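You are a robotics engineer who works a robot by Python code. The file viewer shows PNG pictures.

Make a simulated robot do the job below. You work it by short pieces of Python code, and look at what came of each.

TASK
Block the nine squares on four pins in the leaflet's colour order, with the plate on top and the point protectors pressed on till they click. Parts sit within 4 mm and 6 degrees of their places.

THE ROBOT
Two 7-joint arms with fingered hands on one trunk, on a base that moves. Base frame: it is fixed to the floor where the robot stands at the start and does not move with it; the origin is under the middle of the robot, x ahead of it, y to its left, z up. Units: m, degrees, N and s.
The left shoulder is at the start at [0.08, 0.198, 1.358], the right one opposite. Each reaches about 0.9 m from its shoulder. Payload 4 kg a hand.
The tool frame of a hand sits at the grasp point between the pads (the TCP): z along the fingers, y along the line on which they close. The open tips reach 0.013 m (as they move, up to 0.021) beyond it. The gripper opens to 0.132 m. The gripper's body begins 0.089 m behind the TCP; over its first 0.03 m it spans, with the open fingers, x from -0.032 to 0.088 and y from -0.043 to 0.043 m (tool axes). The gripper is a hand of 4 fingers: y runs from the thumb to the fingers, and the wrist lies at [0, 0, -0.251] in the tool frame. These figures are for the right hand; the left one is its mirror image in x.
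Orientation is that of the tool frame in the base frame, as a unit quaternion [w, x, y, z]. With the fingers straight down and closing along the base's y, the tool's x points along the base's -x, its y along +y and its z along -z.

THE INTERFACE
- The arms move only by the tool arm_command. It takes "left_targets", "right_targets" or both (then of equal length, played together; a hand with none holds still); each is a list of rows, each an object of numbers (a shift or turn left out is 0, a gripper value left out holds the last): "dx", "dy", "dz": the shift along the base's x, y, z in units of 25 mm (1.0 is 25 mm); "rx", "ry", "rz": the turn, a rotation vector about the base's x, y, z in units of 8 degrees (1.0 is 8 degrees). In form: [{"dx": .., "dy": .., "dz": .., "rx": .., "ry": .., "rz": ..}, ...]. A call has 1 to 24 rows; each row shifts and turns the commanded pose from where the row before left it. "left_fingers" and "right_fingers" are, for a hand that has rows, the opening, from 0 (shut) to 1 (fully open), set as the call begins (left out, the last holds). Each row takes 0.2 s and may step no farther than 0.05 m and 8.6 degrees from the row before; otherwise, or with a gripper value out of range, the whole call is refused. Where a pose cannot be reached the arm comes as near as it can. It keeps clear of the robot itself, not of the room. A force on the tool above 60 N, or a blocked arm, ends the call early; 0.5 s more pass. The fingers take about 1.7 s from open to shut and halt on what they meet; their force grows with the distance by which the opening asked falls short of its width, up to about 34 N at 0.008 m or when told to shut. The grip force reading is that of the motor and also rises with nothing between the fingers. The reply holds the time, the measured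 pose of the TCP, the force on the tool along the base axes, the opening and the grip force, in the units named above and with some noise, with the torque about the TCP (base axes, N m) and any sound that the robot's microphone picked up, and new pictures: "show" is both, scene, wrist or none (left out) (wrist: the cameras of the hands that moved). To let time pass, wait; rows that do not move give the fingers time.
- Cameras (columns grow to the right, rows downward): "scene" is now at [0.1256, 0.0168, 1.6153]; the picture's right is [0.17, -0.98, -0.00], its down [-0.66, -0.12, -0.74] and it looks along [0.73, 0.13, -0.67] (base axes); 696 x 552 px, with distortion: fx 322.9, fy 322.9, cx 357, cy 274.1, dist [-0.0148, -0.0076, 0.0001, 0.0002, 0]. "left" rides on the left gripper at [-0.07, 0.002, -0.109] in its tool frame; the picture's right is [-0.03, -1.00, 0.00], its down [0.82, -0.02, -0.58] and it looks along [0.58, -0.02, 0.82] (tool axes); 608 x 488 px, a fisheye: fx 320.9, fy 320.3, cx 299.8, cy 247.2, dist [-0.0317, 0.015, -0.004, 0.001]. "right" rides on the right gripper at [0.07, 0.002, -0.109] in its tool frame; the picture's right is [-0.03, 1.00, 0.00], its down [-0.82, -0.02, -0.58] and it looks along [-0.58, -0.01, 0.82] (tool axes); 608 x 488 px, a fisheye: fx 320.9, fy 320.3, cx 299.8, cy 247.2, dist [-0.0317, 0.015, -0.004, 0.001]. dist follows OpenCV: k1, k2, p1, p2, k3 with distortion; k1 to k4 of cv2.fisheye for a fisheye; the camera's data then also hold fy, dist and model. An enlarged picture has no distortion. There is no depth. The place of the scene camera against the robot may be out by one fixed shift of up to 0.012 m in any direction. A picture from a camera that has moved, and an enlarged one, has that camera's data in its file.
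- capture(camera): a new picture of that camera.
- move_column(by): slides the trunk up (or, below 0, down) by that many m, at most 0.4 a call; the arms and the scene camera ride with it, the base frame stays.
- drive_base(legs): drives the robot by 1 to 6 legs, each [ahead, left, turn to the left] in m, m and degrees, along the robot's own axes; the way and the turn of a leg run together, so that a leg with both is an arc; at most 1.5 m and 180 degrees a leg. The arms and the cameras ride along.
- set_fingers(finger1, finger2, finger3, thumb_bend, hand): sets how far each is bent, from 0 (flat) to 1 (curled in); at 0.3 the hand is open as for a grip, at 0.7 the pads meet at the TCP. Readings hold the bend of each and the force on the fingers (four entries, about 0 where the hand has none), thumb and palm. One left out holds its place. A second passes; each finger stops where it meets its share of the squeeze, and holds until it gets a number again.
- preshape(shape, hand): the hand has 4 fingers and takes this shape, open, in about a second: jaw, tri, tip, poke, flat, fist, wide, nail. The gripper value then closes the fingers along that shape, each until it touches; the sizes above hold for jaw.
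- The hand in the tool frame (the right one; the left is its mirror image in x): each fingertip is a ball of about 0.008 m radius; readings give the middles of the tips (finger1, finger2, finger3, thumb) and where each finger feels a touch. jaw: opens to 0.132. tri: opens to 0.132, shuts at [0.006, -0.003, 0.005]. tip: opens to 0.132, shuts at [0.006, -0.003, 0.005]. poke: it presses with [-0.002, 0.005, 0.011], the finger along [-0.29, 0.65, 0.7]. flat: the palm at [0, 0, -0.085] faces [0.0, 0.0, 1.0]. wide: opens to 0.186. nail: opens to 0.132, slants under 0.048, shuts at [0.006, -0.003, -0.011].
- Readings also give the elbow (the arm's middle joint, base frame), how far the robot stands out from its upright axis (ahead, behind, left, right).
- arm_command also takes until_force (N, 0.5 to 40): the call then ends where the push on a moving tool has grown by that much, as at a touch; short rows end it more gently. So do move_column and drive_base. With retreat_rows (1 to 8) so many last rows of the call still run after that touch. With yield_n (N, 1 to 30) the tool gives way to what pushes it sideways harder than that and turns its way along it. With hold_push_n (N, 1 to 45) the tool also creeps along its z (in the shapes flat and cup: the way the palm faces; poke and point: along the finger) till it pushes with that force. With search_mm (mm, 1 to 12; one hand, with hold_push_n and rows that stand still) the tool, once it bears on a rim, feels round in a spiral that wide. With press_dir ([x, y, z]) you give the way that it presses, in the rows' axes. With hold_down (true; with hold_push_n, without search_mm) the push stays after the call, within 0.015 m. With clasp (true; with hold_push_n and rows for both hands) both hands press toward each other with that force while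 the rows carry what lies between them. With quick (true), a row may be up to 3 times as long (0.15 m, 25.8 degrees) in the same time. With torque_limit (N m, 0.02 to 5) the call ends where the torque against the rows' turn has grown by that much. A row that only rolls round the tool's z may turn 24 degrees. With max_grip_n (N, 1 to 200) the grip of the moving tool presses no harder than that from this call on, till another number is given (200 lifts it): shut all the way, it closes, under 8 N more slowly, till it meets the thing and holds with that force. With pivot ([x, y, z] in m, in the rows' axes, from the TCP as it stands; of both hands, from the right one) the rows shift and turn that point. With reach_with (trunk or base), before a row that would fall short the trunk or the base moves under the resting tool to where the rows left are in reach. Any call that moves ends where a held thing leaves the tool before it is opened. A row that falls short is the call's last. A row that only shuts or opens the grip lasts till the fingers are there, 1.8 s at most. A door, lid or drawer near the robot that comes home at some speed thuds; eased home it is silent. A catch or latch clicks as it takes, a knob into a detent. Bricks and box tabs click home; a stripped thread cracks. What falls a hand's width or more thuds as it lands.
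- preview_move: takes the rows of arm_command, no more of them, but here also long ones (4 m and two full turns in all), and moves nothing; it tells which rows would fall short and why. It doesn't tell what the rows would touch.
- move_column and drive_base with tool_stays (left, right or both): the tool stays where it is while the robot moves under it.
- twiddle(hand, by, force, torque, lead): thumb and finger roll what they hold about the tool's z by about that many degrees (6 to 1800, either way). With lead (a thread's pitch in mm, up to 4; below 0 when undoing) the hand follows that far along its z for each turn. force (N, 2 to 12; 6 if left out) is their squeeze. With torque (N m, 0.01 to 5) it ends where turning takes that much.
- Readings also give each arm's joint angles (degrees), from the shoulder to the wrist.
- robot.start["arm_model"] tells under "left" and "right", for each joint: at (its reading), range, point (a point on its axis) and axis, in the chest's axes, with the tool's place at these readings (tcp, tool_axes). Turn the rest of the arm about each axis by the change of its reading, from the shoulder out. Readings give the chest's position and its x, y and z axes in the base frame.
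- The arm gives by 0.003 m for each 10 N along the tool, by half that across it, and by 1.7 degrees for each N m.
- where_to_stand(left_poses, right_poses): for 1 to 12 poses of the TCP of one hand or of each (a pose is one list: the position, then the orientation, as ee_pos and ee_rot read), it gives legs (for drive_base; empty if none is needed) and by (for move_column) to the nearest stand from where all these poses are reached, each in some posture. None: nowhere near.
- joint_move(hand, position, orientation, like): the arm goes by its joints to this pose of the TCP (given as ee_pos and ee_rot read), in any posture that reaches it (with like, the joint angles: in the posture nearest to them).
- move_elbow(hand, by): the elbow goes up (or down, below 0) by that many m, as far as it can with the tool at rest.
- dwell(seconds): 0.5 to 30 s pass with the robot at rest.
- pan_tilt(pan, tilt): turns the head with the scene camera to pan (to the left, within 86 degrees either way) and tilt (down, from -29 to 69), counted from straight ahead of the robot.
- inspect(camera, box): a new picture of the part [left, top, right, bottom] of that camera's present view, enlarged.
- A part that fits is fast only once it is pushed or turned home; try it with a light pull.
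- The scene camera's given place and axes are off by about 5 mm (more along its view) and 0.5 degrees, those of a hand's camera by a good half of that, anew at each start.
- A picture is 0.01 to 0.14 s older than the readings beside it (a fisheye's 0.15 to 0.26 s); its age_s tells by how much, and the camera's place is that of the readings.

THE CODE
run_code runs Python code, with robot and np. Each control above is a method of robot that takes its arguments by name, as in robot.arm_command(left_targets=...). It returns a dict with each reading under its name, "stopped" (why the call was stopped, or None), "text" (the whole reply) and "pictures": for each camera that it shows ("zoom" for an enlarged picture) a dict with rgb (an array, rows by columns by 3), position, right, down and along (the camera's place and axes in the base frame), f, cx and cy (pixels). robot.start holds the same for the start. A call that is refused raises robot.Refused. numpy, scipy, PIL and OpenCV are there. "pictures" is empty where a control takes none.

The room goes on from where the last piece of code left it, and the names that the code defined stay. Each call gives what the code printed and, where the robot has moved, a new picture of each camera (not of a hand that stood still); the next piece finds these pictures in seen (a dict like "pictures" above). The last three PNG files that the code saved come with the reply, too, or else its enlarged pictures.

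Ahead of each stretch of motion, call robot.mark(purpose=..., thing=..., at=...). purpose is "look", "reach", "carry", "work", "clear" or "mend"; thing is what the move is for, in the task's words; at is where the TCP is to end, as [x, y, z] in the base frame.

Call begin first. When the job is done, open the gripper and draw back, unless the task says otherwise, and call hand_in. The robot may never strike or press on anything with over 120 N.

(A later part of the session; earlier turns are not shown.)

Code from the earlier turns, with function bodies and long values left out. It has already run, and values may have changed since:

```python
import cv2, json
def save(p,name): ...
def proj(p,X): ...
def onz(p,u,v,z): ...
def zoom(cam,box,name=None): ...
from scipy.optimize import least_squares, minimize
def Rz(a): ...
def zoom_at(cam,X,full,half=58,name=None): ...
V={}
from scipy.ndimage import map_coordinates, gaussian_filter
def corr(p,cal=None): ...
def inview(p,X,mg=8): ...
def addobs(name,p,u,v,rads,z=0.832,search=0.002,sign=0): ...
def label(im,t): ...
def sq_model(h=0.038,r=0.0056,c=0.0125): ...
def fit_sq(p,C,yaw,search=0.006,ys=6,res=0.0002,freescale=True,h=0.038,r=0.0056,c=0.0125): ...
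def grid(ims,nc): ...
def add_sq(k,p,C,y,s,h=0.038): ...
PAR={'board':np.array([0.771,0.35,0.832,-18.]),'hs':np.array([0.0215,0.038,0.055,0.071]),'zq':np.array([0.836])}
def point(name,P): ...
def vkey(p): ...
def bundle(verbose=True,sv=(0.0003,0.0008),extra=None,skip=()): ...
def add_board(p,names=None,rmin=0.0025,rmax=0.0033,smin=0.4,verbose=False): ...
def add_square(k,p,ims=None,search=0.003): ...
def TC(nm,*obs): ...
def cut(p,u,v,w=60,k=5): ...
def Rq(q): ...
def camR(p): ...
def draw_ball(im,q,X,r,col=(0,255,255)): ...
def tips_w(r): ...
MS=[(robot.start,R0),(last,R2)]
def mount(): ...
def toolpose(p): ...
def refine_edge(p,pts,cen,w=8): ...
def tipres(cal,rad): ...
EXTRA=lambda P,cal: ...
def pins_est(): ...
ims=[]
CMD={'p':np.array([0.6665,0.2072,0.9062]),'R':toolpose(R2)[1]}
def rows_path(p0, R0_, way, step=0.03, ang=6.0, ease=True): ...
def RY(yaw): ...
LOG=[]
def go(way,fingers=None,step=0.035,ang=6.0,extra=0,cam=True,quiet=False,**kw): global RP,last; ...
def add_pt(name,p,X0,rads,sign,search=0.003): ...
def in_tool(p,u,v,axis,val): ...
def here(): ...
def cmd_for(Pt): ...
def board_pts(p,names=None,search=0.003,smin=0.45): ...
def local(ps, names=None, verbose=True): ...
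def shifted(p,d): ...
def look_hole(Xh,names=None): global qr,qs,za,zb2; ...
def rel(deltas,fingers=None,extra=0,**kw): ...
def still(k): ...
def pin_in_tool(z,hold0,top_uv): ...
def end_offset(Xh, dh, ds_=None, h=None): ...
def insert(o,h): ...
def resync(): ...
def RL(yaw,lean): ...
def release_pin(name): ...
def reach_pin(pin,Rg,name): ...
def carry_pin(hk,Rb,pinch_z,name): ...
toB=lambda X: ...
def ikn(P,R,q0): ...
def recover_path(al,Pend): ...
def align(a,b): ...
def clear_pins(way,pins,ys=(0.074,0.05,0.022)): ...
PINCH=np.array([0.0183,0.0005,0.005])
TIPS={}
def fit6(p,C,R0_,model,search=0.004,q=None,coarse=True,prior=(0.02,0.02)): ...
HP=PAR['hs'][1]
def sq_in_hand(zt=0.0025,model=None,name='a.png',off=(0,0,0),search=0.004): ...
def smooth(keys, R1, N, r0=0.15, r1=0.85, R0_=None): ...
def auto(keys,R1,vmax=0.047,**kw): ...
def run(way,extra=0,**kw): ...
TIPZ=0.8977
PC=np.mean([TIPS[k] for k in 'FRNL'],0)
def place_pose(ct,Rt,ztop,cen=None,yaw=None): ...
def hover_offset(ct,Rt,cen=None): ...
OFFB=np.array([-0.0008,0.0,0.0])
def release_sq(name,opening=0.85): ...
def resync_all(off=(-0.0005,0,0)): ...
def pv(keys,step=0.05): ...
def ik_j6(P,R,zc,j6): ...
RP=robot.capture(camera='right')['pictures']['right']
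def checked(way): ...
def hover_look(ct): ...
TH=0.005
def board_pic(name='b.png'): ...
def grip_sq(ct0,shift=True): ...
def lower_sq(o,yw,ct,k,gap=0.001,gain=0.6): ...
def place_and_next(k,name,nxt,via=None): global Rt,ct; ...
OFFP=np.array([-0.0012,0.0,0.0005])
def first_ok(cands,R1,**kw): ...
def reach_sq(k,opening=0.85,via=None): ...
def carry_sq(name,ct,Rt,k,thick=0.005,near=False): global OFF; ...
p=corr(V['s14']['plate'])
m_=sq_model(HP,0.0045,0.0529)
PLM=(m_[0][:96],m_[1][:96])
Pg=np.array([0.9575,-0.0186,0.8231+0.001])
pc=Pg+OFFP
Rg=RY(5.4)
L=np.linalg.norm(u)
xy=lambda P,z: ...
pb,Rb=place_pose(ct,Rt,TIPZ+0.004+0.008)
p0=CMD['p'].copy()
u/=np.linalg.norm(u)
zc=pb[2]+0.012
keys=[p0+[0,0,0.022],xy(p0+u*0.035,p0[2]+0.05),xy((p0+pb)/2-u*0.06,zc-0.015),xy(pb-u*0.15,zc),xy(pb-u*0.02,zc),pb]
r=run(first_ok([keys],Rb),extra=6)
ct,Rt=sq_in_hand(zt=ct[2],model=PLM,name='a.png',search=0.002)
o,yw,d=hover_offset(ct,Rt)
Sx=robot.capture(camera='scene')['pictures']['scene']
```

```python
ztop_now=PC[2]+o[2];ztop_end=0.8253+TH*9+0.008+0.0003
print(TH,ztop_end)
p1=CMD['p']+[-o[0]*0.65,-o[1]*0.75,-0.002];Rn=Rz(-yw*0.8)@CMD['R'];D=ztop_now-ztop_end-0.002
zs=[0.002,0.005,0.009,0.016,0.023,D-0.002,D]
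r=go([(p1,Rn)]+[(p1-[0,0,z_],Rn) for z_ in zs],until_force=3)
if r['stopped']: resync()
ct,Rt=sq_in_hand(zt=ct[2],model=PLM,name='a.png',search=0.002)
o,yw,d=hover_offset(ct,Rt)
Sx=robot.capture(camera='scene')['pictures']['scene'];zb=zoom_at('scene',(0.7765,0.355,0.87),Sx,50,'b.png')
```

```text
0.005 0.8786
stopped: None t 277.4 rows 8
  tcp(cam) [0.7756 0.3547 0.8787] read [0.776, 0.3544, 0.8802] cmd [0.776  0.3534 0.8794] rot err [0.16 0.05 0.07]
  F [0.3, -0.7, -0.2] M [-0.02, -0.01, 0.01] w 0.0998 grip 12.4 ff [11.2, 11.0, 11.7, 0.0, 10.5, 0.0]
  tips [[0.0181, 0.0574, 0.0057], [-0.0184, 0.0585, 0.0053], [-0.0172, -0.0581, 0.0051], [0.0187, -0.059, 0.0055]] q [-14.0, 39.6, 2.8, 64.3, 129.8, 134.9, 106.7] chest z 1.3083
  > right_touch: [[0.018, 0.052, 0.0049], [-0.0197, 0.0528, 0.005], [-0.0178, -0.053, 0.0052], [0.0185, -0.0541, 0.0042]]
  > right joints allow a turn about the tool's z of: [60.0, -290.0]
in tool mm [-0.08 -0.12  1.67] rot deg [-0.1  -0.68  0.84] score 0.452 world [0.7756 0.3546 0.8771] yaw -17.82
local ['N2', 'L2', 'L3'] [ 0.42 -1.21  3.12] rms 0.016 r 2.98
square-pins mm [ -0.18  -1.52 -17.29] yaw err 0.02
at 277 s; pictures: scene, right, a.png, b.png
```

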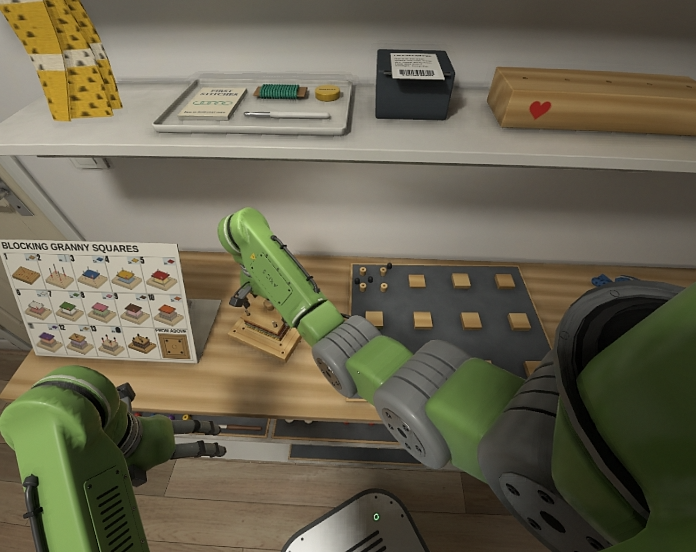

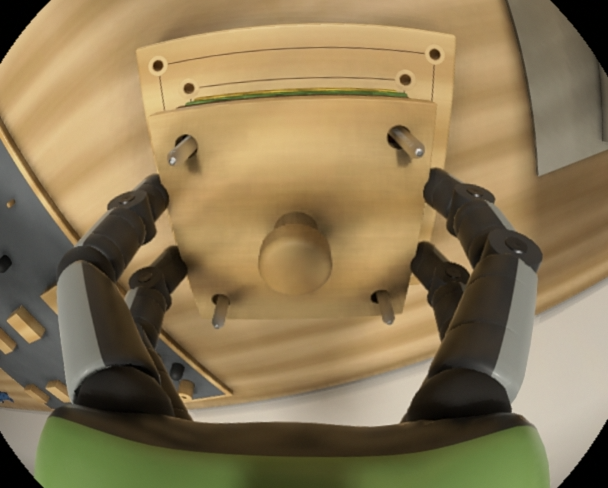

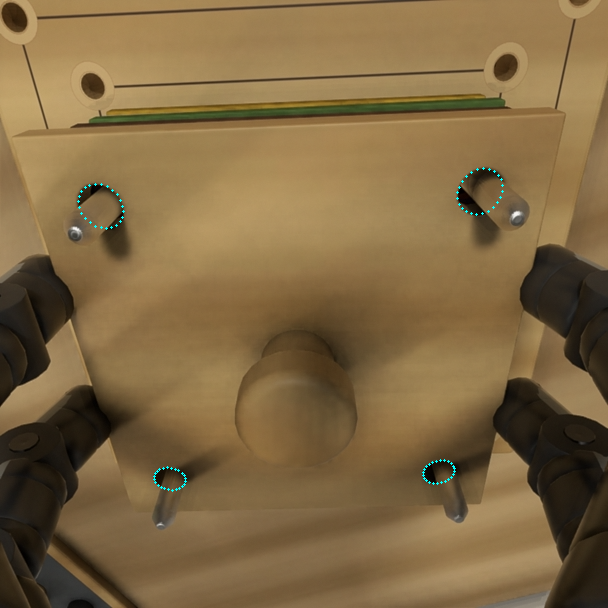

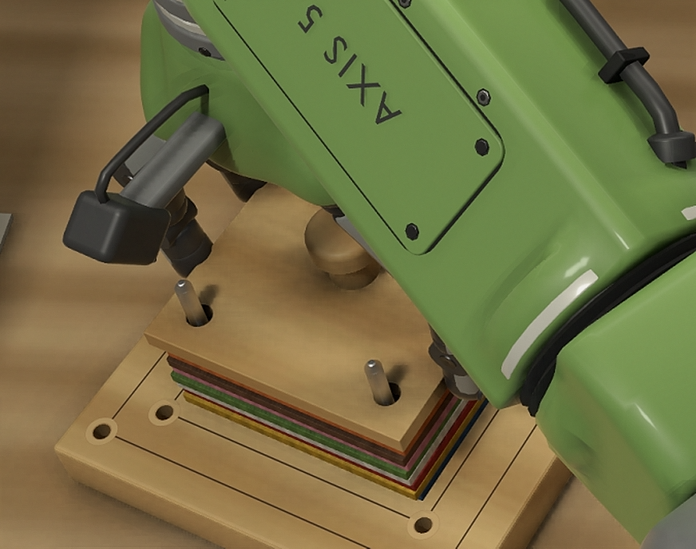

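```python
V['s16']={'caps':zoom_at('scene',(0.96,0.10,0.815),Sx,36)}
V['r16']={'cap':zoom_at('right',(0.741,0.035,0.815),RP,40)}
def cap_sil(q,C,r,z0,z1,n=64):
    # silhouette polygon (convex hull) of a cylinder z0..z1-r with a dome to z1
    th=np.linspace(0,2*np.pi,n,endpoint=False);P=[np.c_[C[0]+r*np.cos(th),C[1]+r*np.sin(th),np.full(n,z0)]]
    for ph in np.linspace(0,np.pi/2,14): P.append(np.c_[C[0]+r*np.cos(ph)*np.cos(th),C[1]+r*np.cos(ph)*np.sin(th),np.full(n,z1-r+r*np.sin(ph))])
    uv=proj(q,np.vstack(P));from scipy.spatial import ConvexHull
    return uv[ConvexHull(uv).vertices]
def resample(poly,n=80):
    P=np.vstack([poly,poly[:1]]);s=np.r_[0,np.cumsum(np.linalg.norm(np.diff(P,axis=0),axis=1))];t=np.linspace(0,s[-1],n,endpoint=False)
    f=lambda t:np.c_[np.interp(t%s[-1],s,P[:,0]),np.interp(t%s[-1],s,P[:,1])];Q=f(t);tg=f(t+1.5)-f(t-1.5);tg/=np.linalg.norm(tg,axis=1)[:,None]
    return Q,np.c_[tg[:,1],-tg[:,0]]
def draw_cap(q,C,r,z0,z1,w=60,k=4):
    Q,_=resample(cap_sil(q,C,r,z0,z1),40);u,v=Q.mean(0);u=int(u);v=int(v)
    im=cut(q,u,v,w,k);im=(255*(im/255.)**0.6).astype(np.uint8)
    for a,b in Q: cv2.circle(im,(int((a-(u-w)+0.5)*k),int((b-(v-w)+0.5)*k)),2,(0,255,255),-1)
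    return im
p=corr(V['s14']['caps'])
G={'far':onz(p,485,167,0.8195),'mid':onz(p,303,298,0.8195),'left':onz(p,176,312,0.8195),'near':onz(corr(V['s15']['cap']),362,277,0.8195)}
print(G)
views=[(a,b) for a in V for b in V[a] if b in('cap','caps','caps2','plate','far','near','pins')]
ims=[];lab=[]
for nm in G:
    for a,b in views:
        q=corr(V[a][b]);u,v=proj(q,G[nm])[0];H,W=q['rgb'].shape[:2]
        dist=np.linalg.norm(q['position']-G[nm]);rp=q['f']*0.0075/dist
        if 25<u<W-25 and 25<v<H-25 and rp>18 and (G[nm]-q['position'])@q['along']>0:
            w=int(rp*2.2);im=cv2.resize(draw_cap(q,G[nm],0.0075,0.806,0.827,w,4),(200,200),interpolation=cv2.INTER_AREA)
            cv2.putText(im,nm+' '+a+b,(2,12),0,0.45,(255,255,0),1);ims.append(im);lab.append((nm,a,b,round(dist,3)))
print(lab);save(grid(ims,6),'a.png')
```

```text
Traceback (most recent call last):
  File "code109", line 2, in <module>
    V['r16']={'cap':zoom_at('right',(0.741,0.035,0.815),RP,40)}
                    ~~~~~~~^^^^^^^^^^^^^^^^^^^^^^^^^^^^^^^^^^^
  File "code10", line 6, in zoom_at
    return zoom(cam,[u-half,v-hh,u+half,v+hh],name)
  File "code3", line 35, in zoom
    r=robot.inspect(camera=cam,box=[int(round(b)) for b in box]); p=r['pictures']['zoom']
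Refused: -39 is not a number from 0 to 608
at 277 s; pictures: 572_zoom.png
```

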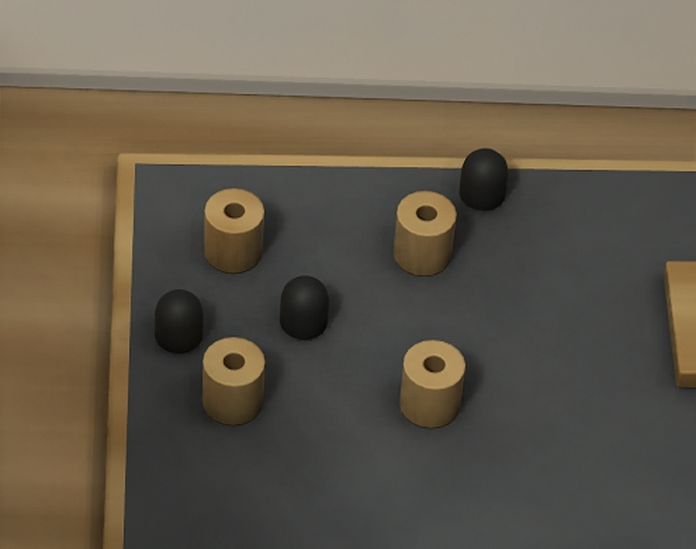

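```python
from scipy.spatial import ConvexHull
def cap_sil(q,C,r,z0,z1,n=64):
    th=np.linspace(0,2*np.pi,n,endpoint=False);P=[np.c_[C[0]+r*np.cos(th),C[1]+r*np.sin(th),np.full(n,z0)]]
    for ph in np.linspace(0,np.pi/2,14): P.append(np.c_[C[0]+r*np.cos(ph)*np.cos(th),C[1]+r*np.cos(ph)*np.sin(th),np.full(n,z1-r+r*np.sin(ph))])
    uv=proj(q,np.vstack(P))
    return uv[ConvexHull(uv).vertices]
def resample(poly,n=80):
    P=np.vstack([poly,poly[:1]]);s=np.r_[0,np.cumsum(np.linalg.norm(np.diff(P,axis=0),axis=1))];t=np.linspace(0,s[-1],n,endpoint=False)
    f=lambda t:np.c_[np.interp(t%s[-1],s,P[:,0]),np.interp(t%s[-1],s,P[:,1])];Q=f(t);tg=f(t+1.5)-f(t-1.5);tg/=np.linalg.norm(tg,axis=1)[:,None]
    return Q,np.c_[tg[:,1],-tg[:,0]]
def draw_cap(q,C,r,z0,z1,w=60,k=4):
    Q,_=resample(cap_sil(q,C,r,z0,z1),40);u,v=Q.mean(0);u=int(u);v=int(v)
    im=cut(q,u,v,w,k);im=(255*(im/255.)**0.6).astype(np.uint8)
    for a,b in Q: cv2.circle(im,(int((a-(u-w)+0.5)*k),int((b-(v-w)+0.5)*k)),2,(0,255,255),-1)
    return im
p=corr(V['s14']['caps'])
G={'far':onz(p,485,167,0.8195),'mid':onz(p,303,298,0.8195),'left':onz(p,176,312,0.8195),'near':onz(corr(V['s15']['cap']),362,277,0.8195)}
print(G)
views=[(a,b) for a in V for b in V[a] if b in('cap','caps','caps2','plate','far','near','pins')]
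ims=[];lab=[]
for nm in G:
    for a,b in views:
        q=corr(V[a][b]);u,v=proj(q,G[nm])[0];H,W=q['rgb'].shape[:2]
        dist=np.linalg.norm(q['position']-G[nm]);rp=q['f']*0.0075/dist
        if 25<u<W-25 and 25<v<H-25 and rp>18 and (G[nm]-q['position'])@q['along']>0:
            w=int(rp*2.2);im=cv2.resize(draw_cap(q,G[nm],0.0075,0.806,0.827,w,4),(200,200),interpolation=cv2.INTER_AREA)
            cv2.putText(im,nm+' '+a+b,(2,12),0,0.45,(255,255,0),1);ims.append(im);lab.append((nm,a,b,round(dist,3)))
print(lab);save(grid(ims,6),'a.png')
```

```text
{'far': array([1.006 , 0.0637, 0.8195]), 'mid': array([0.9464, 0.1163, 0.8195]), 'left': array([0.9367, 0.1541, 0.8195]), 'near': array([0.7412, 0.0355, 0.8195])}
[('far', 'r3', 'pins', np.float64(0.273)), ('far', 'r8', 'caps', np.float64(0.202)), ('far', 'r11', 'caps', np.float64(0.186)), ('far', 'r12', 'caps', np.float64(0.293)), ('far', 'r13', 'plate', np.float64(0.298)), ('far', 's14', 'plate', np.float64(0.984)), ('far', 's14', 'caps', np.float64(0.984)), ('far', 's15', 'caps', np.float64(0.979)), ('far', 's16', 'caps', np.float64(0.979)), ('mid', 'r3', 'pins', np.float64(0.238)), ('mid', 'r8', 'caps', np.float64(0.169)), ('mid', 'r11', 'caps', np.float64(0.173)), ('mid', 'r12', 'caps', np.float64(0.24)), ('mid', 's14', 'caps', np.float64(0.945)), ('mid', 'r15', 'caps', np.float64(0.189)), ('mid', 'r15', 'caps2', np.float64(0.189)), ('mid', 's15', 'caps', np.float64(0.94)), ('mid', 's16', 'caps', np.float64(0.94)), ('left', 'r3', 'pins', np.float64(0.237)), ('left', 'r8', 'caps', np.float64(0.168)), ('left', 'r11', 'caps', np.float64(0.185)), ('left', 'r12', 'caps', np.float64(0.239)), ('left', 's14', 'caps', np.float64(0.941)), ('left', 'r15', 'caps2', np.float64(0.215)), ('left', 's15', 'caps', np.float64(0.935)),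 ('left', 's16', 'caps', np.float64(0.936)), ('near', 'r0', 'near', np.float64(0.499)), ('near', 'r12', 'cap', np.float64(0.131)), ('near', 'r13', 'cap', np.float64(0.139)), ('near', 's15', 'cap', np.float64(0.826))]
at 277 s; pictures: a.png
```

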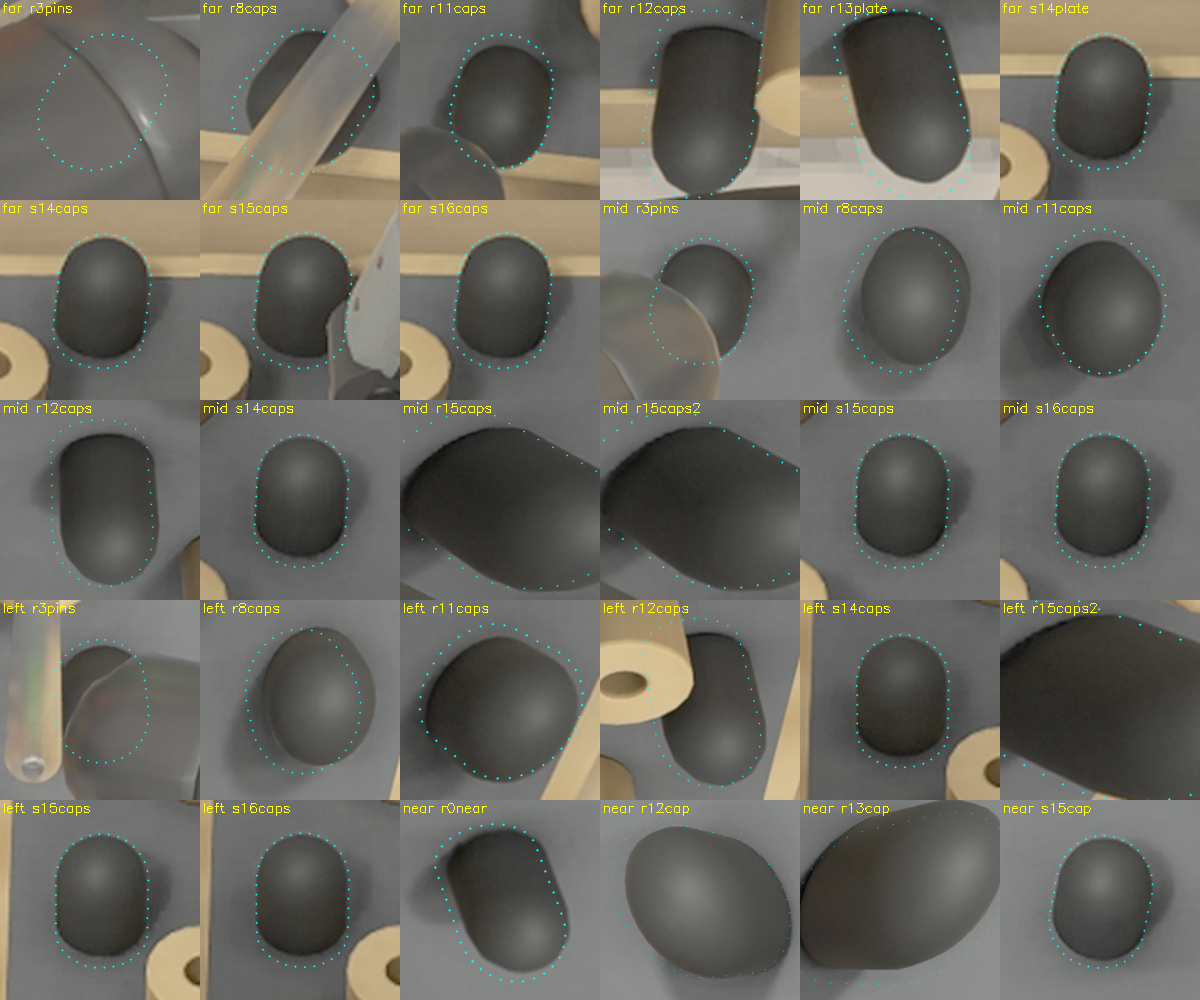

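```python
def edge_pts(q,poly,rng,n=60):
    g=gaussian_filter(np.log(q['rgb'].astype(np.float32).mean(2)+8),1.3);Q,N=resample(poly,n)
    if ((Q-Q.mean(0))*N).sum()<0: N=-N
    s=np.arange(-rng,rng+.01,0.25);pts=[]
    for a,nn in zip(Q,N):
        L_=a+s[:,None]*nn;pr=map_coordinates(g,[L_[:,1],L_[:,0]],order=1,mode='nearest');d=np.gradient(pr);i=d.argmax()
        if 1<i<len(s)-2 and d[i]>0.006: pts.append(L_[i])
    return np.array(pts)
def sd(poly,pts):
    E=np.roll(poly,-1,0)-poly;N=np.c_[E[:,1],-E[:,0]];N/=np.linalg.norm(N,axis=1)[:,None]+1e-12
    if ((poly-poly.mean(0))*N).sum()<0: N=-N
    return (np.einsum('ijk,jk->ij',pts[:,None]-poly[None],N)).max(1)
use={'far':[('r13','plate'),('s14','caps'),('s16','caps'),('r11','caps')],'mid':[('r8','caps'),('r11','caps'),('r12','caps'),('s14','caps'),('r15','caps'),('s16','caps')],'left':[('r8','caps'),('r11','caps'),('s14','caps'),('r15','caps2'),('s16','caps')],'near':[('r0','near'),('r12','cap'),('r13','cap'),('s15','cap')]}
names=list(use);vs=sorted({a for nm in use for a,b in use[nm]})
x=np.r_[7.1,808,826.5,np.concatenate([G[n][:2]*1e3 for n in names]),np.zeros(3*len(vs))]
def model(x,nm,a,b):
    q=dict(QQ[a,b]);j=11+3*vs.index(a);q['position']=q['position']+x[j:j+3]*1e-3;i=3+2*names.index(nm)
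    return q,cap_sil(q,x[i:i+2]*1e-3,*(x[:3]*1e-3),n=32)
QQ={(a,b):corr(V[a][b]) for nm in use for a,b in use[nm]}
for it,rg in enumerate((0.0025,0.0012,0.0008)):
    EP={}
    for nm in use:
        for a,b in use[nm]:
            q,poly=model(x,nm,a,b);sc=q['f']/np.linalg.norm(q['position']-G[nm]);EP[nm,a,b]=(edge_pts(q,poly,rg*sc),sc)
    def res(x): return np.r_[np.concatenate([sd(model(x,*k)[1],EP[k][0])/EP[k][1]*1e3/0.3 for k in EP]),x[11:]/0.8]
    s=least_squares(res,x,loss='soft_l1',diff_step=None,x_scale=1.0,max_nfev=15);x=s.x
    print(x[:11].round(2),np.sqrt(np.median(s.fun**2))*0.3)
print(dict(zip(vs,x[11:].reshape(-1,3).round(1).tolist())))
CR,CZ0,CZ1=x[:3]*1e-3;CAP={n:x[3+2*i:5+2*i]*1e-3 for i,n in enumerate(names)};print(CR,CZ0,CZ1,CAP)
ims=[]
for k in EP:
    q,_=model(x,*k);w=int(EP[k][1]*0.017);ims.append(cv2.resize(draw_cap(q,CAP[k[0]],CR,CZ0,CZ1,w,3),(240,240),interpolation=cv2.INTER_AREA))
save(grid(ims,5),'a.png')
```

```text
[   7.38  807.99  826.24 1005.68   64.2   946.56  116.9   936.75  154.81  740.6    35.68] 0.1000373102602307
[   7.36  808.06  826.44 1005.62   64.2   946.45  116.87  936.66  154.73  740.53   35.67] 0.09516188148974576
[   7.36  808.04  826.42 1005.64   64.19  946.45  116.87  936.65  154.73  740.55   35.68] 0.0906400797143752
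{'r0': [0.3, -0.7, 0.4], 'r11': [-0.8, 0.3, 0.0], 'r12': [-0.7, -0.7, 0.3], 'r13': [0.8, 0.0, 1.4], 'r15': [0.3, 0.1, -1.8], 'r8': [1.2, -1.4, -0.0], 's14': [-0.2, 0.5, 0.0], 's15': [-0.5, 0.4, -0.2], 's16': [-0.0, 0.6, -0.4]}
0.007356316798306994 0.8080423384618837 0.8264156707480295 {'far': array([1.0056, 0.0642]), 'mid': array([0.9465, 0.1169]), 'left': array([0.9367, 0.1547]), 'near': array([0.7405, 0.0357])}
at 277 s; pictures: a.png
```

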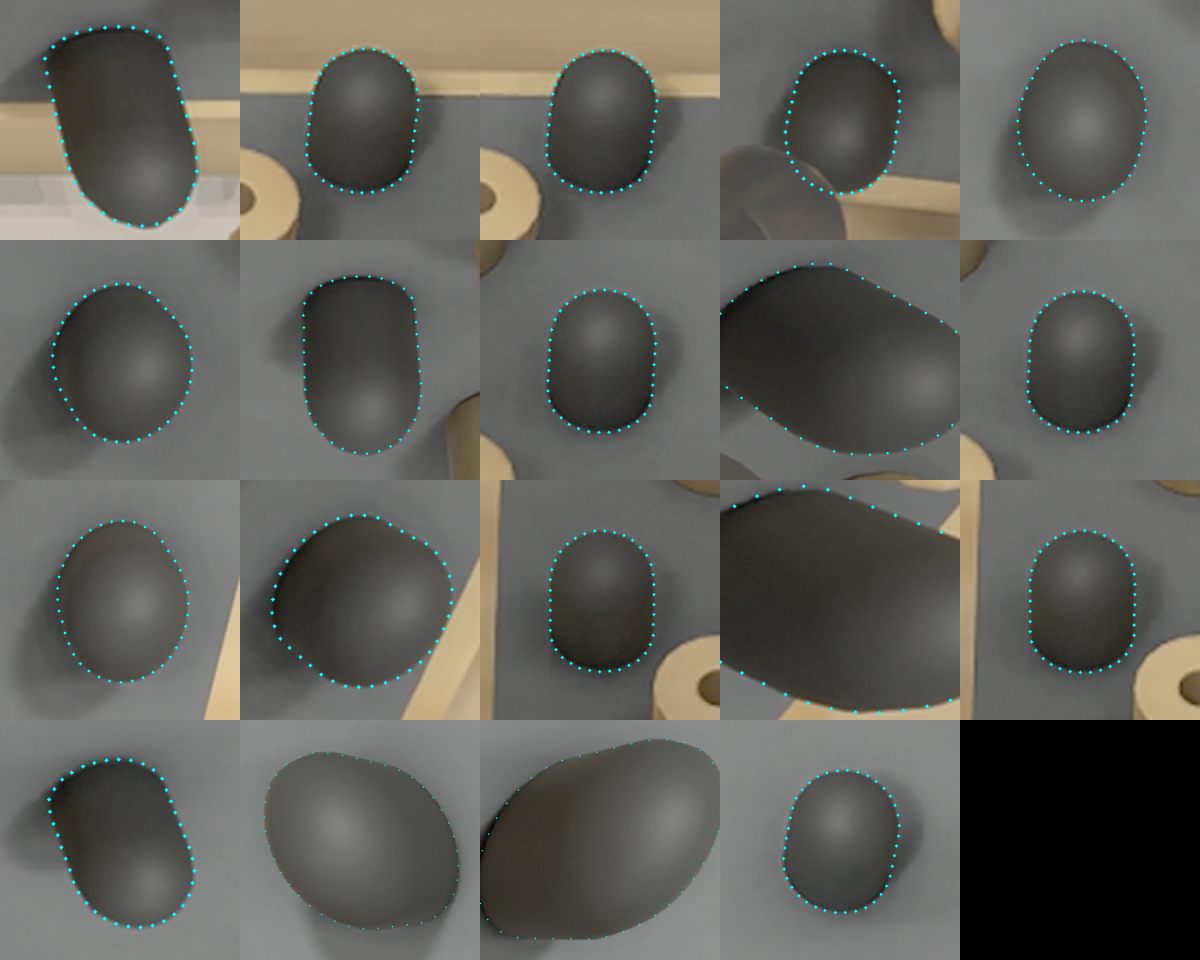

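```python
for r_,p_ in MS:
    if r_['clock']<175 and r_['right_width']<0.035:
        print(r_['clock'],r_.get('right_shape'),'w',r_['right_width'],'g',r_['right_grip_force'],'ff',r_['right_finger forces'],'F',r_['right_force'],'tipsy',[t_[1] for t_ in r_['right_fingertips']],'z',r_['right_ee_pos'][2],str(r_['stopped'])[:30])
print([l for t_ in LOG for l in t_.split('\n') if 'sound' in l or 'click' in l or 'hear' in l])
```

```text
9.1 tip w 0.0251 g 0.0 ff [0.0, 0.0, 0.1, 0.0, 0.1, 0.0] F [0.6, 0.9, -0.9] tipsy [0.013, 0.0134, -0.0129, -0.0186] z 0.929 None
11.0 tip w 0.029 g 0.0 ff [0.0, 0.0, 0.0, 0.0, 0.1, 0.1] F [-0.1, -0.4, -0.7] tipsy [0.022, 0.022, -0.0215, -0.0221] z 0.8839 None
11.6 tip w 0.029 g 0.0 ff [0.0, 0.1, 0.0, 0.1, 0.0, 0.0] F [-0.2, -0.9, -0.7] tipsy [0.022, 0.022, -0.0215, -0.0221] z 0.8839 None
13.6 tip w 0.0001 g 15.0 ff [14.0, 0.0, 0.0, 0.0, 14.1, 0.1] F [-0.5, 0.7, 1.2] tipsy [0.0088, 0.0049, -0.0048, -0.0077] z 0.8839 None
17.4 tip w 0.0 g 14.8 ff [14.1, 0.0, 0.1, 0.0, 14.1, 0.1] F [0.1, -0.3, 0.6] tipsy [0.0088, 0.0049, -0.0048, -0.0077] z 0.917 None
18.5 tip w 0.0 g 14.7 ff [14.1, 0.0, 0.0, 0.0, 14.1, 0.0] F [-0.7, 0.0, 0.3] tipsy [0.0088, 0.0049, -0.0048, -0.0077] z 0.902 None
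21.7 tip w 0.0001 g 14.8 ff [14.6, 0.0, 0.0, 0.0, 14.7, 0.0] F [-0.5, -0.7, 2.2] tipsy [0.0088, 0.0049, -0.0048, -0.0077] z 0.8817 None
23.6 tip w 0.0001 g 15.5 ff [14.7, 0.1, 0.0, 0.0, 14.9, 0.0] F [-0.1, 0.2, 2.3] tipsy [0.0088, 0.0049, -0.0048, -0.0077] z 0.881 stopped in row 7 (right hand):
25.9 tip w 0.028 g 0.1 ff [0.0, 0.0, 0.1, 0.0, 0.1, 0.0] F [-0.1, 0.3, 0.4] tipsy [0.0219, 0.0222, -0.0224, -0.0214] z 0.9223 None
29.3 tip w 0.0281 g 0.0 ff [0.0, 0.0, 0.0, 0.0, 0.1, 0.1] F [0.3, 0.2, 0.2] tipsy [0.0219, 0.0222, -0.0224, -0.0214] z 0.8814 None
29.9 tip w 0.0281 g 0.0 ff [0.0, 0.0, 0.0, 0.0, 0.0, 0.0] F [0.8, 0.4, 0.3] tipsy [0.0219, 0.0222, -0.0224, -0.0214] z 0.881 None
31.7 tip w 0.0007 g 15.1 ff [13.9, 0.0, 0.1, 0.0, 13.9, 0.0] F [-0.5, 0.7, 0.3] tipsy [0.0092, 0.0052, -0.0045, -0.0074] z 0.8812 None
35.9 tip w 0.0005 g 14.8 ff [13.8, 0.1, 0.1, 0.1, 13.7, 0.1] F [0.7, 0.9, -0.4] tipsy [0.0092, 0.0052, -0.0055, -0.0074] z 0.9009 None
38.0 tip w 0.0007 g 15.1 ff [15.3, 0.0, 0.0, 0.1, 15.2, 0.0] F [-0.6, 0.5, 1.9] tipsy [0.0092, 0.0052, -0.0055, -0.0074] z 0.8985 stopped in row 8 (right hand):
39.5 tip w 0.0007 g 15.1 ff [15.1, 0.0, 0.1, 0.0, 15.1, 0.0] F [0.1, 0.7, -0.4] tipsy [0.0092, 0.0052, -0.0055, -0.0074] z 0.9009 None
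43.0 tip w 0.0007 g 14.4 ff [15.5, 0.0, 0.0, 0.0, 15.4, 0.1] F [0.2, -0.5, 1.6] tipsy [0.0092, 0.0052, -0.0055, -0.0074] z 0.8794 stopped in row 15 (right hand)
45.3 tip w 0.028 g 0.0 ff [0.0, 0.1, 0.0, 0.1, 0.0, 0.0] F [1.1, 0.0, -0.2] tipsy [0.0224, 0.0223, -0.0218, -0.0229] z 0.9207 None
48.5 tip w 0.028 g 0.2 ff [0.0, 0.0, 0.1, 0.1, 0.1, 0.0] F [0.2, -0.3, -0.6] tipsy [0.0224, 0.0223, -0.0218, -0.0229] z 0.8838 None
50.6 tip w 0.0 g 7.2 ff [6.5, 0.1, 0.0, 0.1, 6.3, 0.1] F [-1.0, 0.7, -0.6] tipsy [0.0087, 0.0057, -0.0075, -0.0084] z 0.8842 None
55.6 tip w 0.0 g 14.9 ff [0.0, 0.0, 0.0, 0.0, 0.0, 0.0] F [-0.9, -0.3, 0.0] tipsy [0.0037, 0.0039, -0.0059, -0.0043] z 0.9042 None
60.2 nail w 0.0165 g 0.1 ff [0.0, 0.1, 0.1, 0.0, 0.0, 0.1] F [0.1, -0.3, -0.6] tipsy [0.0163, 0.0169, -0.0158, -0.017] z 0.8623 None
63.6 nail w 0.0166 g 0.1 ff [0.0, 0.1, 0.0, 0.1, 0.2, 0.1] F [-0.4, -0.1, 0.1] tipsy [0.0163, 0.0161, -0.017, -0.0165] z 0.8232 stopped in row 11 (right hand)
65.3 nail w 0.0022 g 5.3 ff [3.6, 3.6, 4.3, 0.1, 2.6, 0.1] F [0.1, -0.3, 2.0] tipsy [0.0072, 0.0083, -0.008, -0.0092] z 0.8233 None
66.3 nail w 0.0022 g 5.0 ff [3.2, 3.4, 3.6, 0.1, 2.5, 0.0] F [0.2, 0.9, 0.1] tipsy [0.0072, 0.0083, -0.008, -0.0092] z 0.8413 None
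70.9 nail w 0.002 g 4.6 ff [2.8, 4.3, 5.7, 0.0, 1.8, 0.0] F [0.6, -0.2, 0.0] tipsy [0.0072, 0.0083, -0.008, -0.0091] z 0.9189 None
75.7 nail w 0.0009 g 4.9 ff [2.4, 4.3, 5.0, 0.1, 1.9, 0.1] F [0.4, -1.1, -0.4] tipsy [0.0072, 0.0083, -0.008, -0.0091] z 0.8879 None
77.2 nail w 0.0009 g 5.0 ff [2.7, 4.2, 5.3, 0.0, 2.3, 0.0] F [0.3, -1.1, 0.5] tipsy [0.0072, 0.0083, -0.008, -0.0091] z 0.8858 None
80.8 nail w 0.0013 g 4.7 ff [2.3, 5.7, 4.5, 0.0, 2.3, 0.0] F [-0.4, -0.5, 2.3] tipsy [0.0072, 0.0083, -0.008, -0.0091] z 0.8649 stopped in row 15 (right hand)
90.7 tip w 0.0288 g 0.1 ff [0.0, 0.1, 0.0, 0.1, 0.0, 0.0] F [-1.1, 0.2, 0.1] tipsy [0.0218, 0.0224, -0.022, -0.0235] z 0.9258 None
92.8 tip w 0.0288 g 0.0 ff [0.0, 0.0, 0.0, 0.0, 0.0, 0.0] F [0.3, 0.1, 0.3] tipsy [0.0218, 0.0224, -0.022, -0.0235] z 0.8848 None
93.5 tip w 0.0288 g 0.1 ff [0.0, 0.1, 0.0, 0.0, 0.1, 0.0] F [-0.8, -0.1, -0.5] tipsy [0.0218, 0.0224, -0.022, -0.0235] z 0.8864 None
96.1 tip w 0.0001 g 7.9 ff [8.1, 0.0, 0.0, 0.1, 8.1, 0.0] F [-0.9, 0.6, 1.1] tipsy [0.0079, 0.0032, -0.0073, -0.0075] z 0.8839 None
98.9 tip w 0.0001 g 7.4 ff [7.9, 0.0, 0.0, 0.0, 7.9, 0.0] F [-0.5, 1.0, -0.3] tipsy [0.0079, 0.0032, -0.0073, -0.0097] z 0.8964 None
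104.2 tip w 0.0001 g 3.4 ff [4.0, 0.1, 0.0, 0.0, 4.2, 0.0] F [-0.6, -0.4, -1.0] tipsy [0.0093, 0.0032, -0.0079, -0.0097] z 0.9069 None
105.7 tip w 0.0001 g 3.7 ff [4.1, 0.0, 0.1, 0.1, 4.0, 0.1] F [0.1, 0.6, -0.7] tipsy [0.0093, 0.0032, -0.0079, -0.0097] z 0.904 None
107.1 tip w 0.0005 g 4.9 ff [5.1, 0.0, 0.1, 0.1, 5.3, 0.0] F [-0.2, 0.1, 0.6] tipsy [0.0093, 0.0041, -0.0079, -0.0083] z 0.903 stopped in row 5 (right hand):
108.4 tip w 0.0004 g 3.6 ff [4.1, 0.0, 0.0, 0.0, 4.1, 0.0] F [-0.6, -0.1, 0.0] tipsy [0.0093, 0.0048, -0.0079, -0.0085] z 0.9032 None
112.0 tip w 0.0004 g 4.8 ff [5.3, 0.0, 0.1, 0.0, 5.4, 0.1] F [0.5, 0.4, 1.2] tipsy [0.0093, 0.0037, -0.0072, -0.0077] z 0.8828 stopped in row 16 (right hand)
114.3 tip w 0.0296 g 0.1 ff [0.0, 0.0, 0.0, 0.0, 0.0, 0.0] F [0.1, -0.1, 0.7] tipsy [0.0237, 0.0222, -0.0221, -0.022] z 0.9313 None
[]
at 277 s; pictures: none, as the robot has not moved
```

```python
nW=np.array([np.cos(np.radians(5.37)),np.sin(np.radians(5.37)),0])
def finger_spheres(Xp,R_,gap):
    S=[]
    for xx in (0,-0.036):
        for sg in (1,-1):
            for dy,dz in ((0,0),(0,-0.008),(0.005,-0.008),(0.010,-0.016),(0.015,-0.024)):
                S.append(Xp+R_@np.array([xx,sg*(gap/2+0.008+dy),dz]))
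    return np.array(S)
def cyl_clear(S,c,r,ztop):
    dr=np.linalg.norm(S[:,:2]-np.array(c)[:2],axis=1)-r;dz=S[:,2]-ztop
    return (np.where((dr>0)&(dz>0),np.hypot(dr,dz),np.maximum(dr,dz))-0.0082).min()
def pick_clear(nm,yaw,lean,gap,others):
    R_=RL(yaw,lean);Xp=np.r_[CAP[nm],0.8172];S=finger_spheres(Xp,R_,gap)
    c=[cyl_clear(S,PAR[k],0.0095,0.827) for k in PAR if k.startswith('ho')]+[cyl_clear(S,CAP[k],0.0074,0.8264) for k in others if k!=nm]
    tcp=Xp-R_@PINCH;w=1.058-(tcp+R_@[0,0,-0.251])@nW-0.055
    return min(c),min(w,1.058-(S@nW).max()-0.009)
def put_clear(k,yaw,lean,gap):
    R_=RL(yaw,lean);Xp=np.r_[TIPS[k][:2],0.892];S=finger_spheres(Xp,R_,gap)
    return min([cyl_clear(S,PC,0.0125,0.9035)]+[cyl_clear(S,TIPS[j],0.0074,0.905) for j in TIPS if j!=k])
PINCH=np.array(PINCH);ys=range(-60,76,10)
print('yaw     ',list(ys))
for lean in (0,15,25):
    print('lean',lean)
    for nm in CAP: print('  ',nm.ljust(5),[int(pick_clear(nm,y,lean,0.026,CAP)[0]*1e3) for y in ys],'wall',[int(pick_clear(nm,y,lean,0.026,CAP)[1]*1e3) for y in ys[::3]])
    for k in TIPS: print('  ',k.ljust(5),[int(put_clear(k,y,lean,0.026)*1e3) for y in ys])
```

```text
yaw      [-60, -50, -40, -30, -20, -10, 0, 10, 20, 30, 40, 50, 60, 70]
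lean 0
   far   [11, 14, 18, 18, 14, 11, 7, 4, 0, -4, -8, -9, -9, -8] wall [-11, -18, -22, -21, -15]
   mid   [-5, -6, -5, -4, -9, -9, -9, -12, -10, -4, -1, -4, -8, -12] wall [42, 35, 31, 32, 38]
   left  [-10, -15, -11, -6, -2, -2, -9, -15, -10, -6, 0, 0, -3, -4] wall [48, 41, 37, 39, 44]
   near  [122, 118, 115, 115, 116, 120, 125, 129, 127, 122, 118, 115, 115, 116] wall [255, 247, 244, 245, 251]
   F     [4, 5, 9, 13, 18, 23, 28, 32, 35, 37, 33, 30, 26, 20]
   R     [37, 33, 30, 25, 20, 15, 10, 7, 4, 4, 5, 4, -2, -6]
   L     [5, -1, -6, -10, -8, -3, 1, 6, 4, 3, 5, 8, 12, 17]
   N     [4, 5, 4, -2, -6, -10, -7, -3, 2, 5, -1, -6, -9, -8]
lean 15
   far   [9, 12, 16, 16, 12, 9, 5, 2, -2, -6, -10, -10, -10, -6] wall [-2, -2, 5, 0, -4]
   mid   [-6, -6, -4, -3, -8, -8, -8, -8, -8, -4, -2, -5, -8, -8] wall [51, 51, 59, 54, 49]
   left  [-9, -10, -10, -8, -4, -2, -8, -8, -8, -4, 0, 1, -1, -4] wall [57, 57, 65, 61, 56]
   near  [125, 122, 121, 121, 123, 125, 127, 130, 128, 126, 124, 123, 121, 121] wall [263, 264, 271, 267, 262]
   F     [4, 4, 6, 9, 14, 19, 24, 30, 33, 35, 31, 27, 21, 16]
   R     [35, 31, 27, 21, 16, 11, 7, 4, 3, 5, 7, 7, 1, -2]
   L     [6, 0, -5, -6, -3, 0, 4, 9, 5, 3, 3, 5, 9, 13]
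   N     [4, 7, 7, 1, -2, -5, -6, -2, 3, 6, 0, -4, -6, -3]
lean 25
   far   [8, 11, 15, 15, 11, 8, 4, 0, -3, -7, -10, -10, -9, -5] wall [0, 2, 7, 3, 0]
   mid   [-6, -6, -4, 0, -2, -2, -2, -2, -2, -2, -3, -5, -5, -2] wall [53, 56, 61, 57, 53]
   left  [-8, -10, -10, -10, -5, -1, -2, -2, -2, -2, -1, 1, -1, -3] wall [59, 62, 67, 63, 59]
   near  [127, 125, 125, 126, 126, 127, 129, 132, 131, 128, 126, 126, 126, 125] wall [266, 269, 273, 269, 265]
   F     [4, 3, 3, 6, 10, 15, 21, 27, 31, 32, 28, 24, 18, 12]
   R     [33, 29, 23, 17, 12, 7, 4, 3, 3, 5, 9, 9, 5, 0]
   L     [8, 2, -1, -3, -1, 2, 7, 10, 6, 3, 2, 3, 5, 9]
   N     [5, 9, 8, 4, 0, -2, -2, 0, 5, 8, 2, -1, -3, -1]
at 277 s; pictures: none, as the robot has not moved
```

```python
def cap_fit(q,C,z0=None,free_z=False,rngs=(0.003,0.0012,0.0007),name=None,verbose=True):
    z0=CZ0 if z0 is None else z0;x=np.r_[np.array(C[:2])*1e3,z0*1e3];Hc=CZ1-CZ0
    sil=lambda x:cap_sil(q,x[:2]*1e-3,CR,x[2]*1e-3,x[2]*1e-3+Hc,n=48)
    sc=q['f']/((np.r_[C[:2],z0+0.009]-q['position'])@q['along'])
    for rg in rngs:
        ep=edge_pts(q,sil(x),rg*sc,n=90)
        s=least_squares(lambda x:np.r_[sd(sil(x),ep)/sc*1e3/0.1,(x[2]-z0*1e3)/(3 if free_z else 0.01)],x,loss='cauchy');x=s.x
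    if verbose: print('cap',x.round(2),'n',len(ep),'inl',int((abs(s.fun[:-1])<2).sum()))
    im=draw_cap(q,x[:2]*1e-3,CR,x[2]*1e-3,x[2]*1e-3+Hc,int(sc*0.03),2)
    if name: save(im,name)
    return x*1e-3,im
p0=CMD['p'].copy();Rc=CMD['R'];zt=0.932
robot.mark(purpose='clear',thing='plate',at=[float(p0[0]),float(p0[1]),zt])
D=zt-p0[2];r=run(still(2)+[(p0+[0,0,D*s],Rc) for s in (0.15,0.5,0.85,1)],fingers=0.91,quiet=True);print(r['stopped'],r['right_width'])
ZP=0.8168
Rg=RL(-10,8);Xp=np.r_[CAP['near'],ZP];Pg=Xp-Rg@PINCH;pc=Pg+OFFP
robot.mark(purpose='reach',thing='point protector',at=list(map(float,Pg)))
p0=CMD['p'].copy();u=(pc-p0)*[1,1,0];u/=np.linalg.norm(u);ex=np.array([1.,0,0])
c=[[xy(p0+u*0.11+ex*b_*0.6,0.93),xy((p0+pc)/2+u*0.06+ex*b_,0.905),xy(pc-u*0.025+ex*b_*0.3,0.868),pc+[0,0,0.024],pc] for b_ in (0.0,0.03,0.06)]
r=run(first_ok(c,Rg,r1=0.8),extra=5,fingers=0.185)
zh=zoom_at('right',Xp,RP,60);Xc,im=cap_fit(corr(zh),CAP['near'],name='a.png');Xc2,_=cap_fit(corr(zh),CAP['near'],free_z=True)
P_,R_=toolpose(zh)
for X_ in (Xc,Xc2): print('cap axis at pinch height, in tool - PINCH',((R_.T@(X_+[0,0,ZP-CZ0]-P_)-PINCH)*1e3).round(2))
Sx=robot.capture(camera='scene')['pictures']['scene'];zs_=zoom_at('scene',Xp,Sx,40,'b.png');zb=zoom_at('scene',(0.7765,0.355,0.87),Sx,46,'c.png')
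```

```text
None 0.12
rows 11 ik worst 0.0
stopped: None t 283.4 rows 16
  tcp(cam) [0.7565 0.033  0.825 ] read [0.7566, 0.0323, 0.8244] cmd [0.7564 0.0322 0.8248] rot err [ 0.37 -0.03  0.14]
  F [-0.4, 0.7, 2.7] M [-0.02, 0.02, -0.02] w 0.025 grip 0.0 ff [1.0, 0.1, 0.1, 0.1, 1.9, 0.1]
  tips [[0.0183, 0.0201, 0.0049], [-0.0177, 0.019, 0.0048], [-0.0182, -0.0198, 0.0051], [0.0179, -0.0195, 0.005]] q [17.2, -13.7, 26.0, 100.4, 127.4, 133.4, 66.7] chest z 1.3091
  > right_mean force: [0.01, -0.33, 3.16]
  > right_touch: [[0.0232, 0.0193, 0.0137], -, -, [0.0231, -0.0219, 0.0149]]
  > right joints allow a turn about the tool's z of: [100.0, -250.0]
cap [740.    33.69 808.04] n 88 inl 83
cap [740.14  33.66 807.82] n 88 inl 82
cap axis at pinch height, in tool - PINCH [-0.91 -2.74  0.84]
cap axis at pinch height, in tool - PINCH [-1.02 -2.75  1.09]
at 283 s; pictures: scene, right, a.png, b.png, c.png
```

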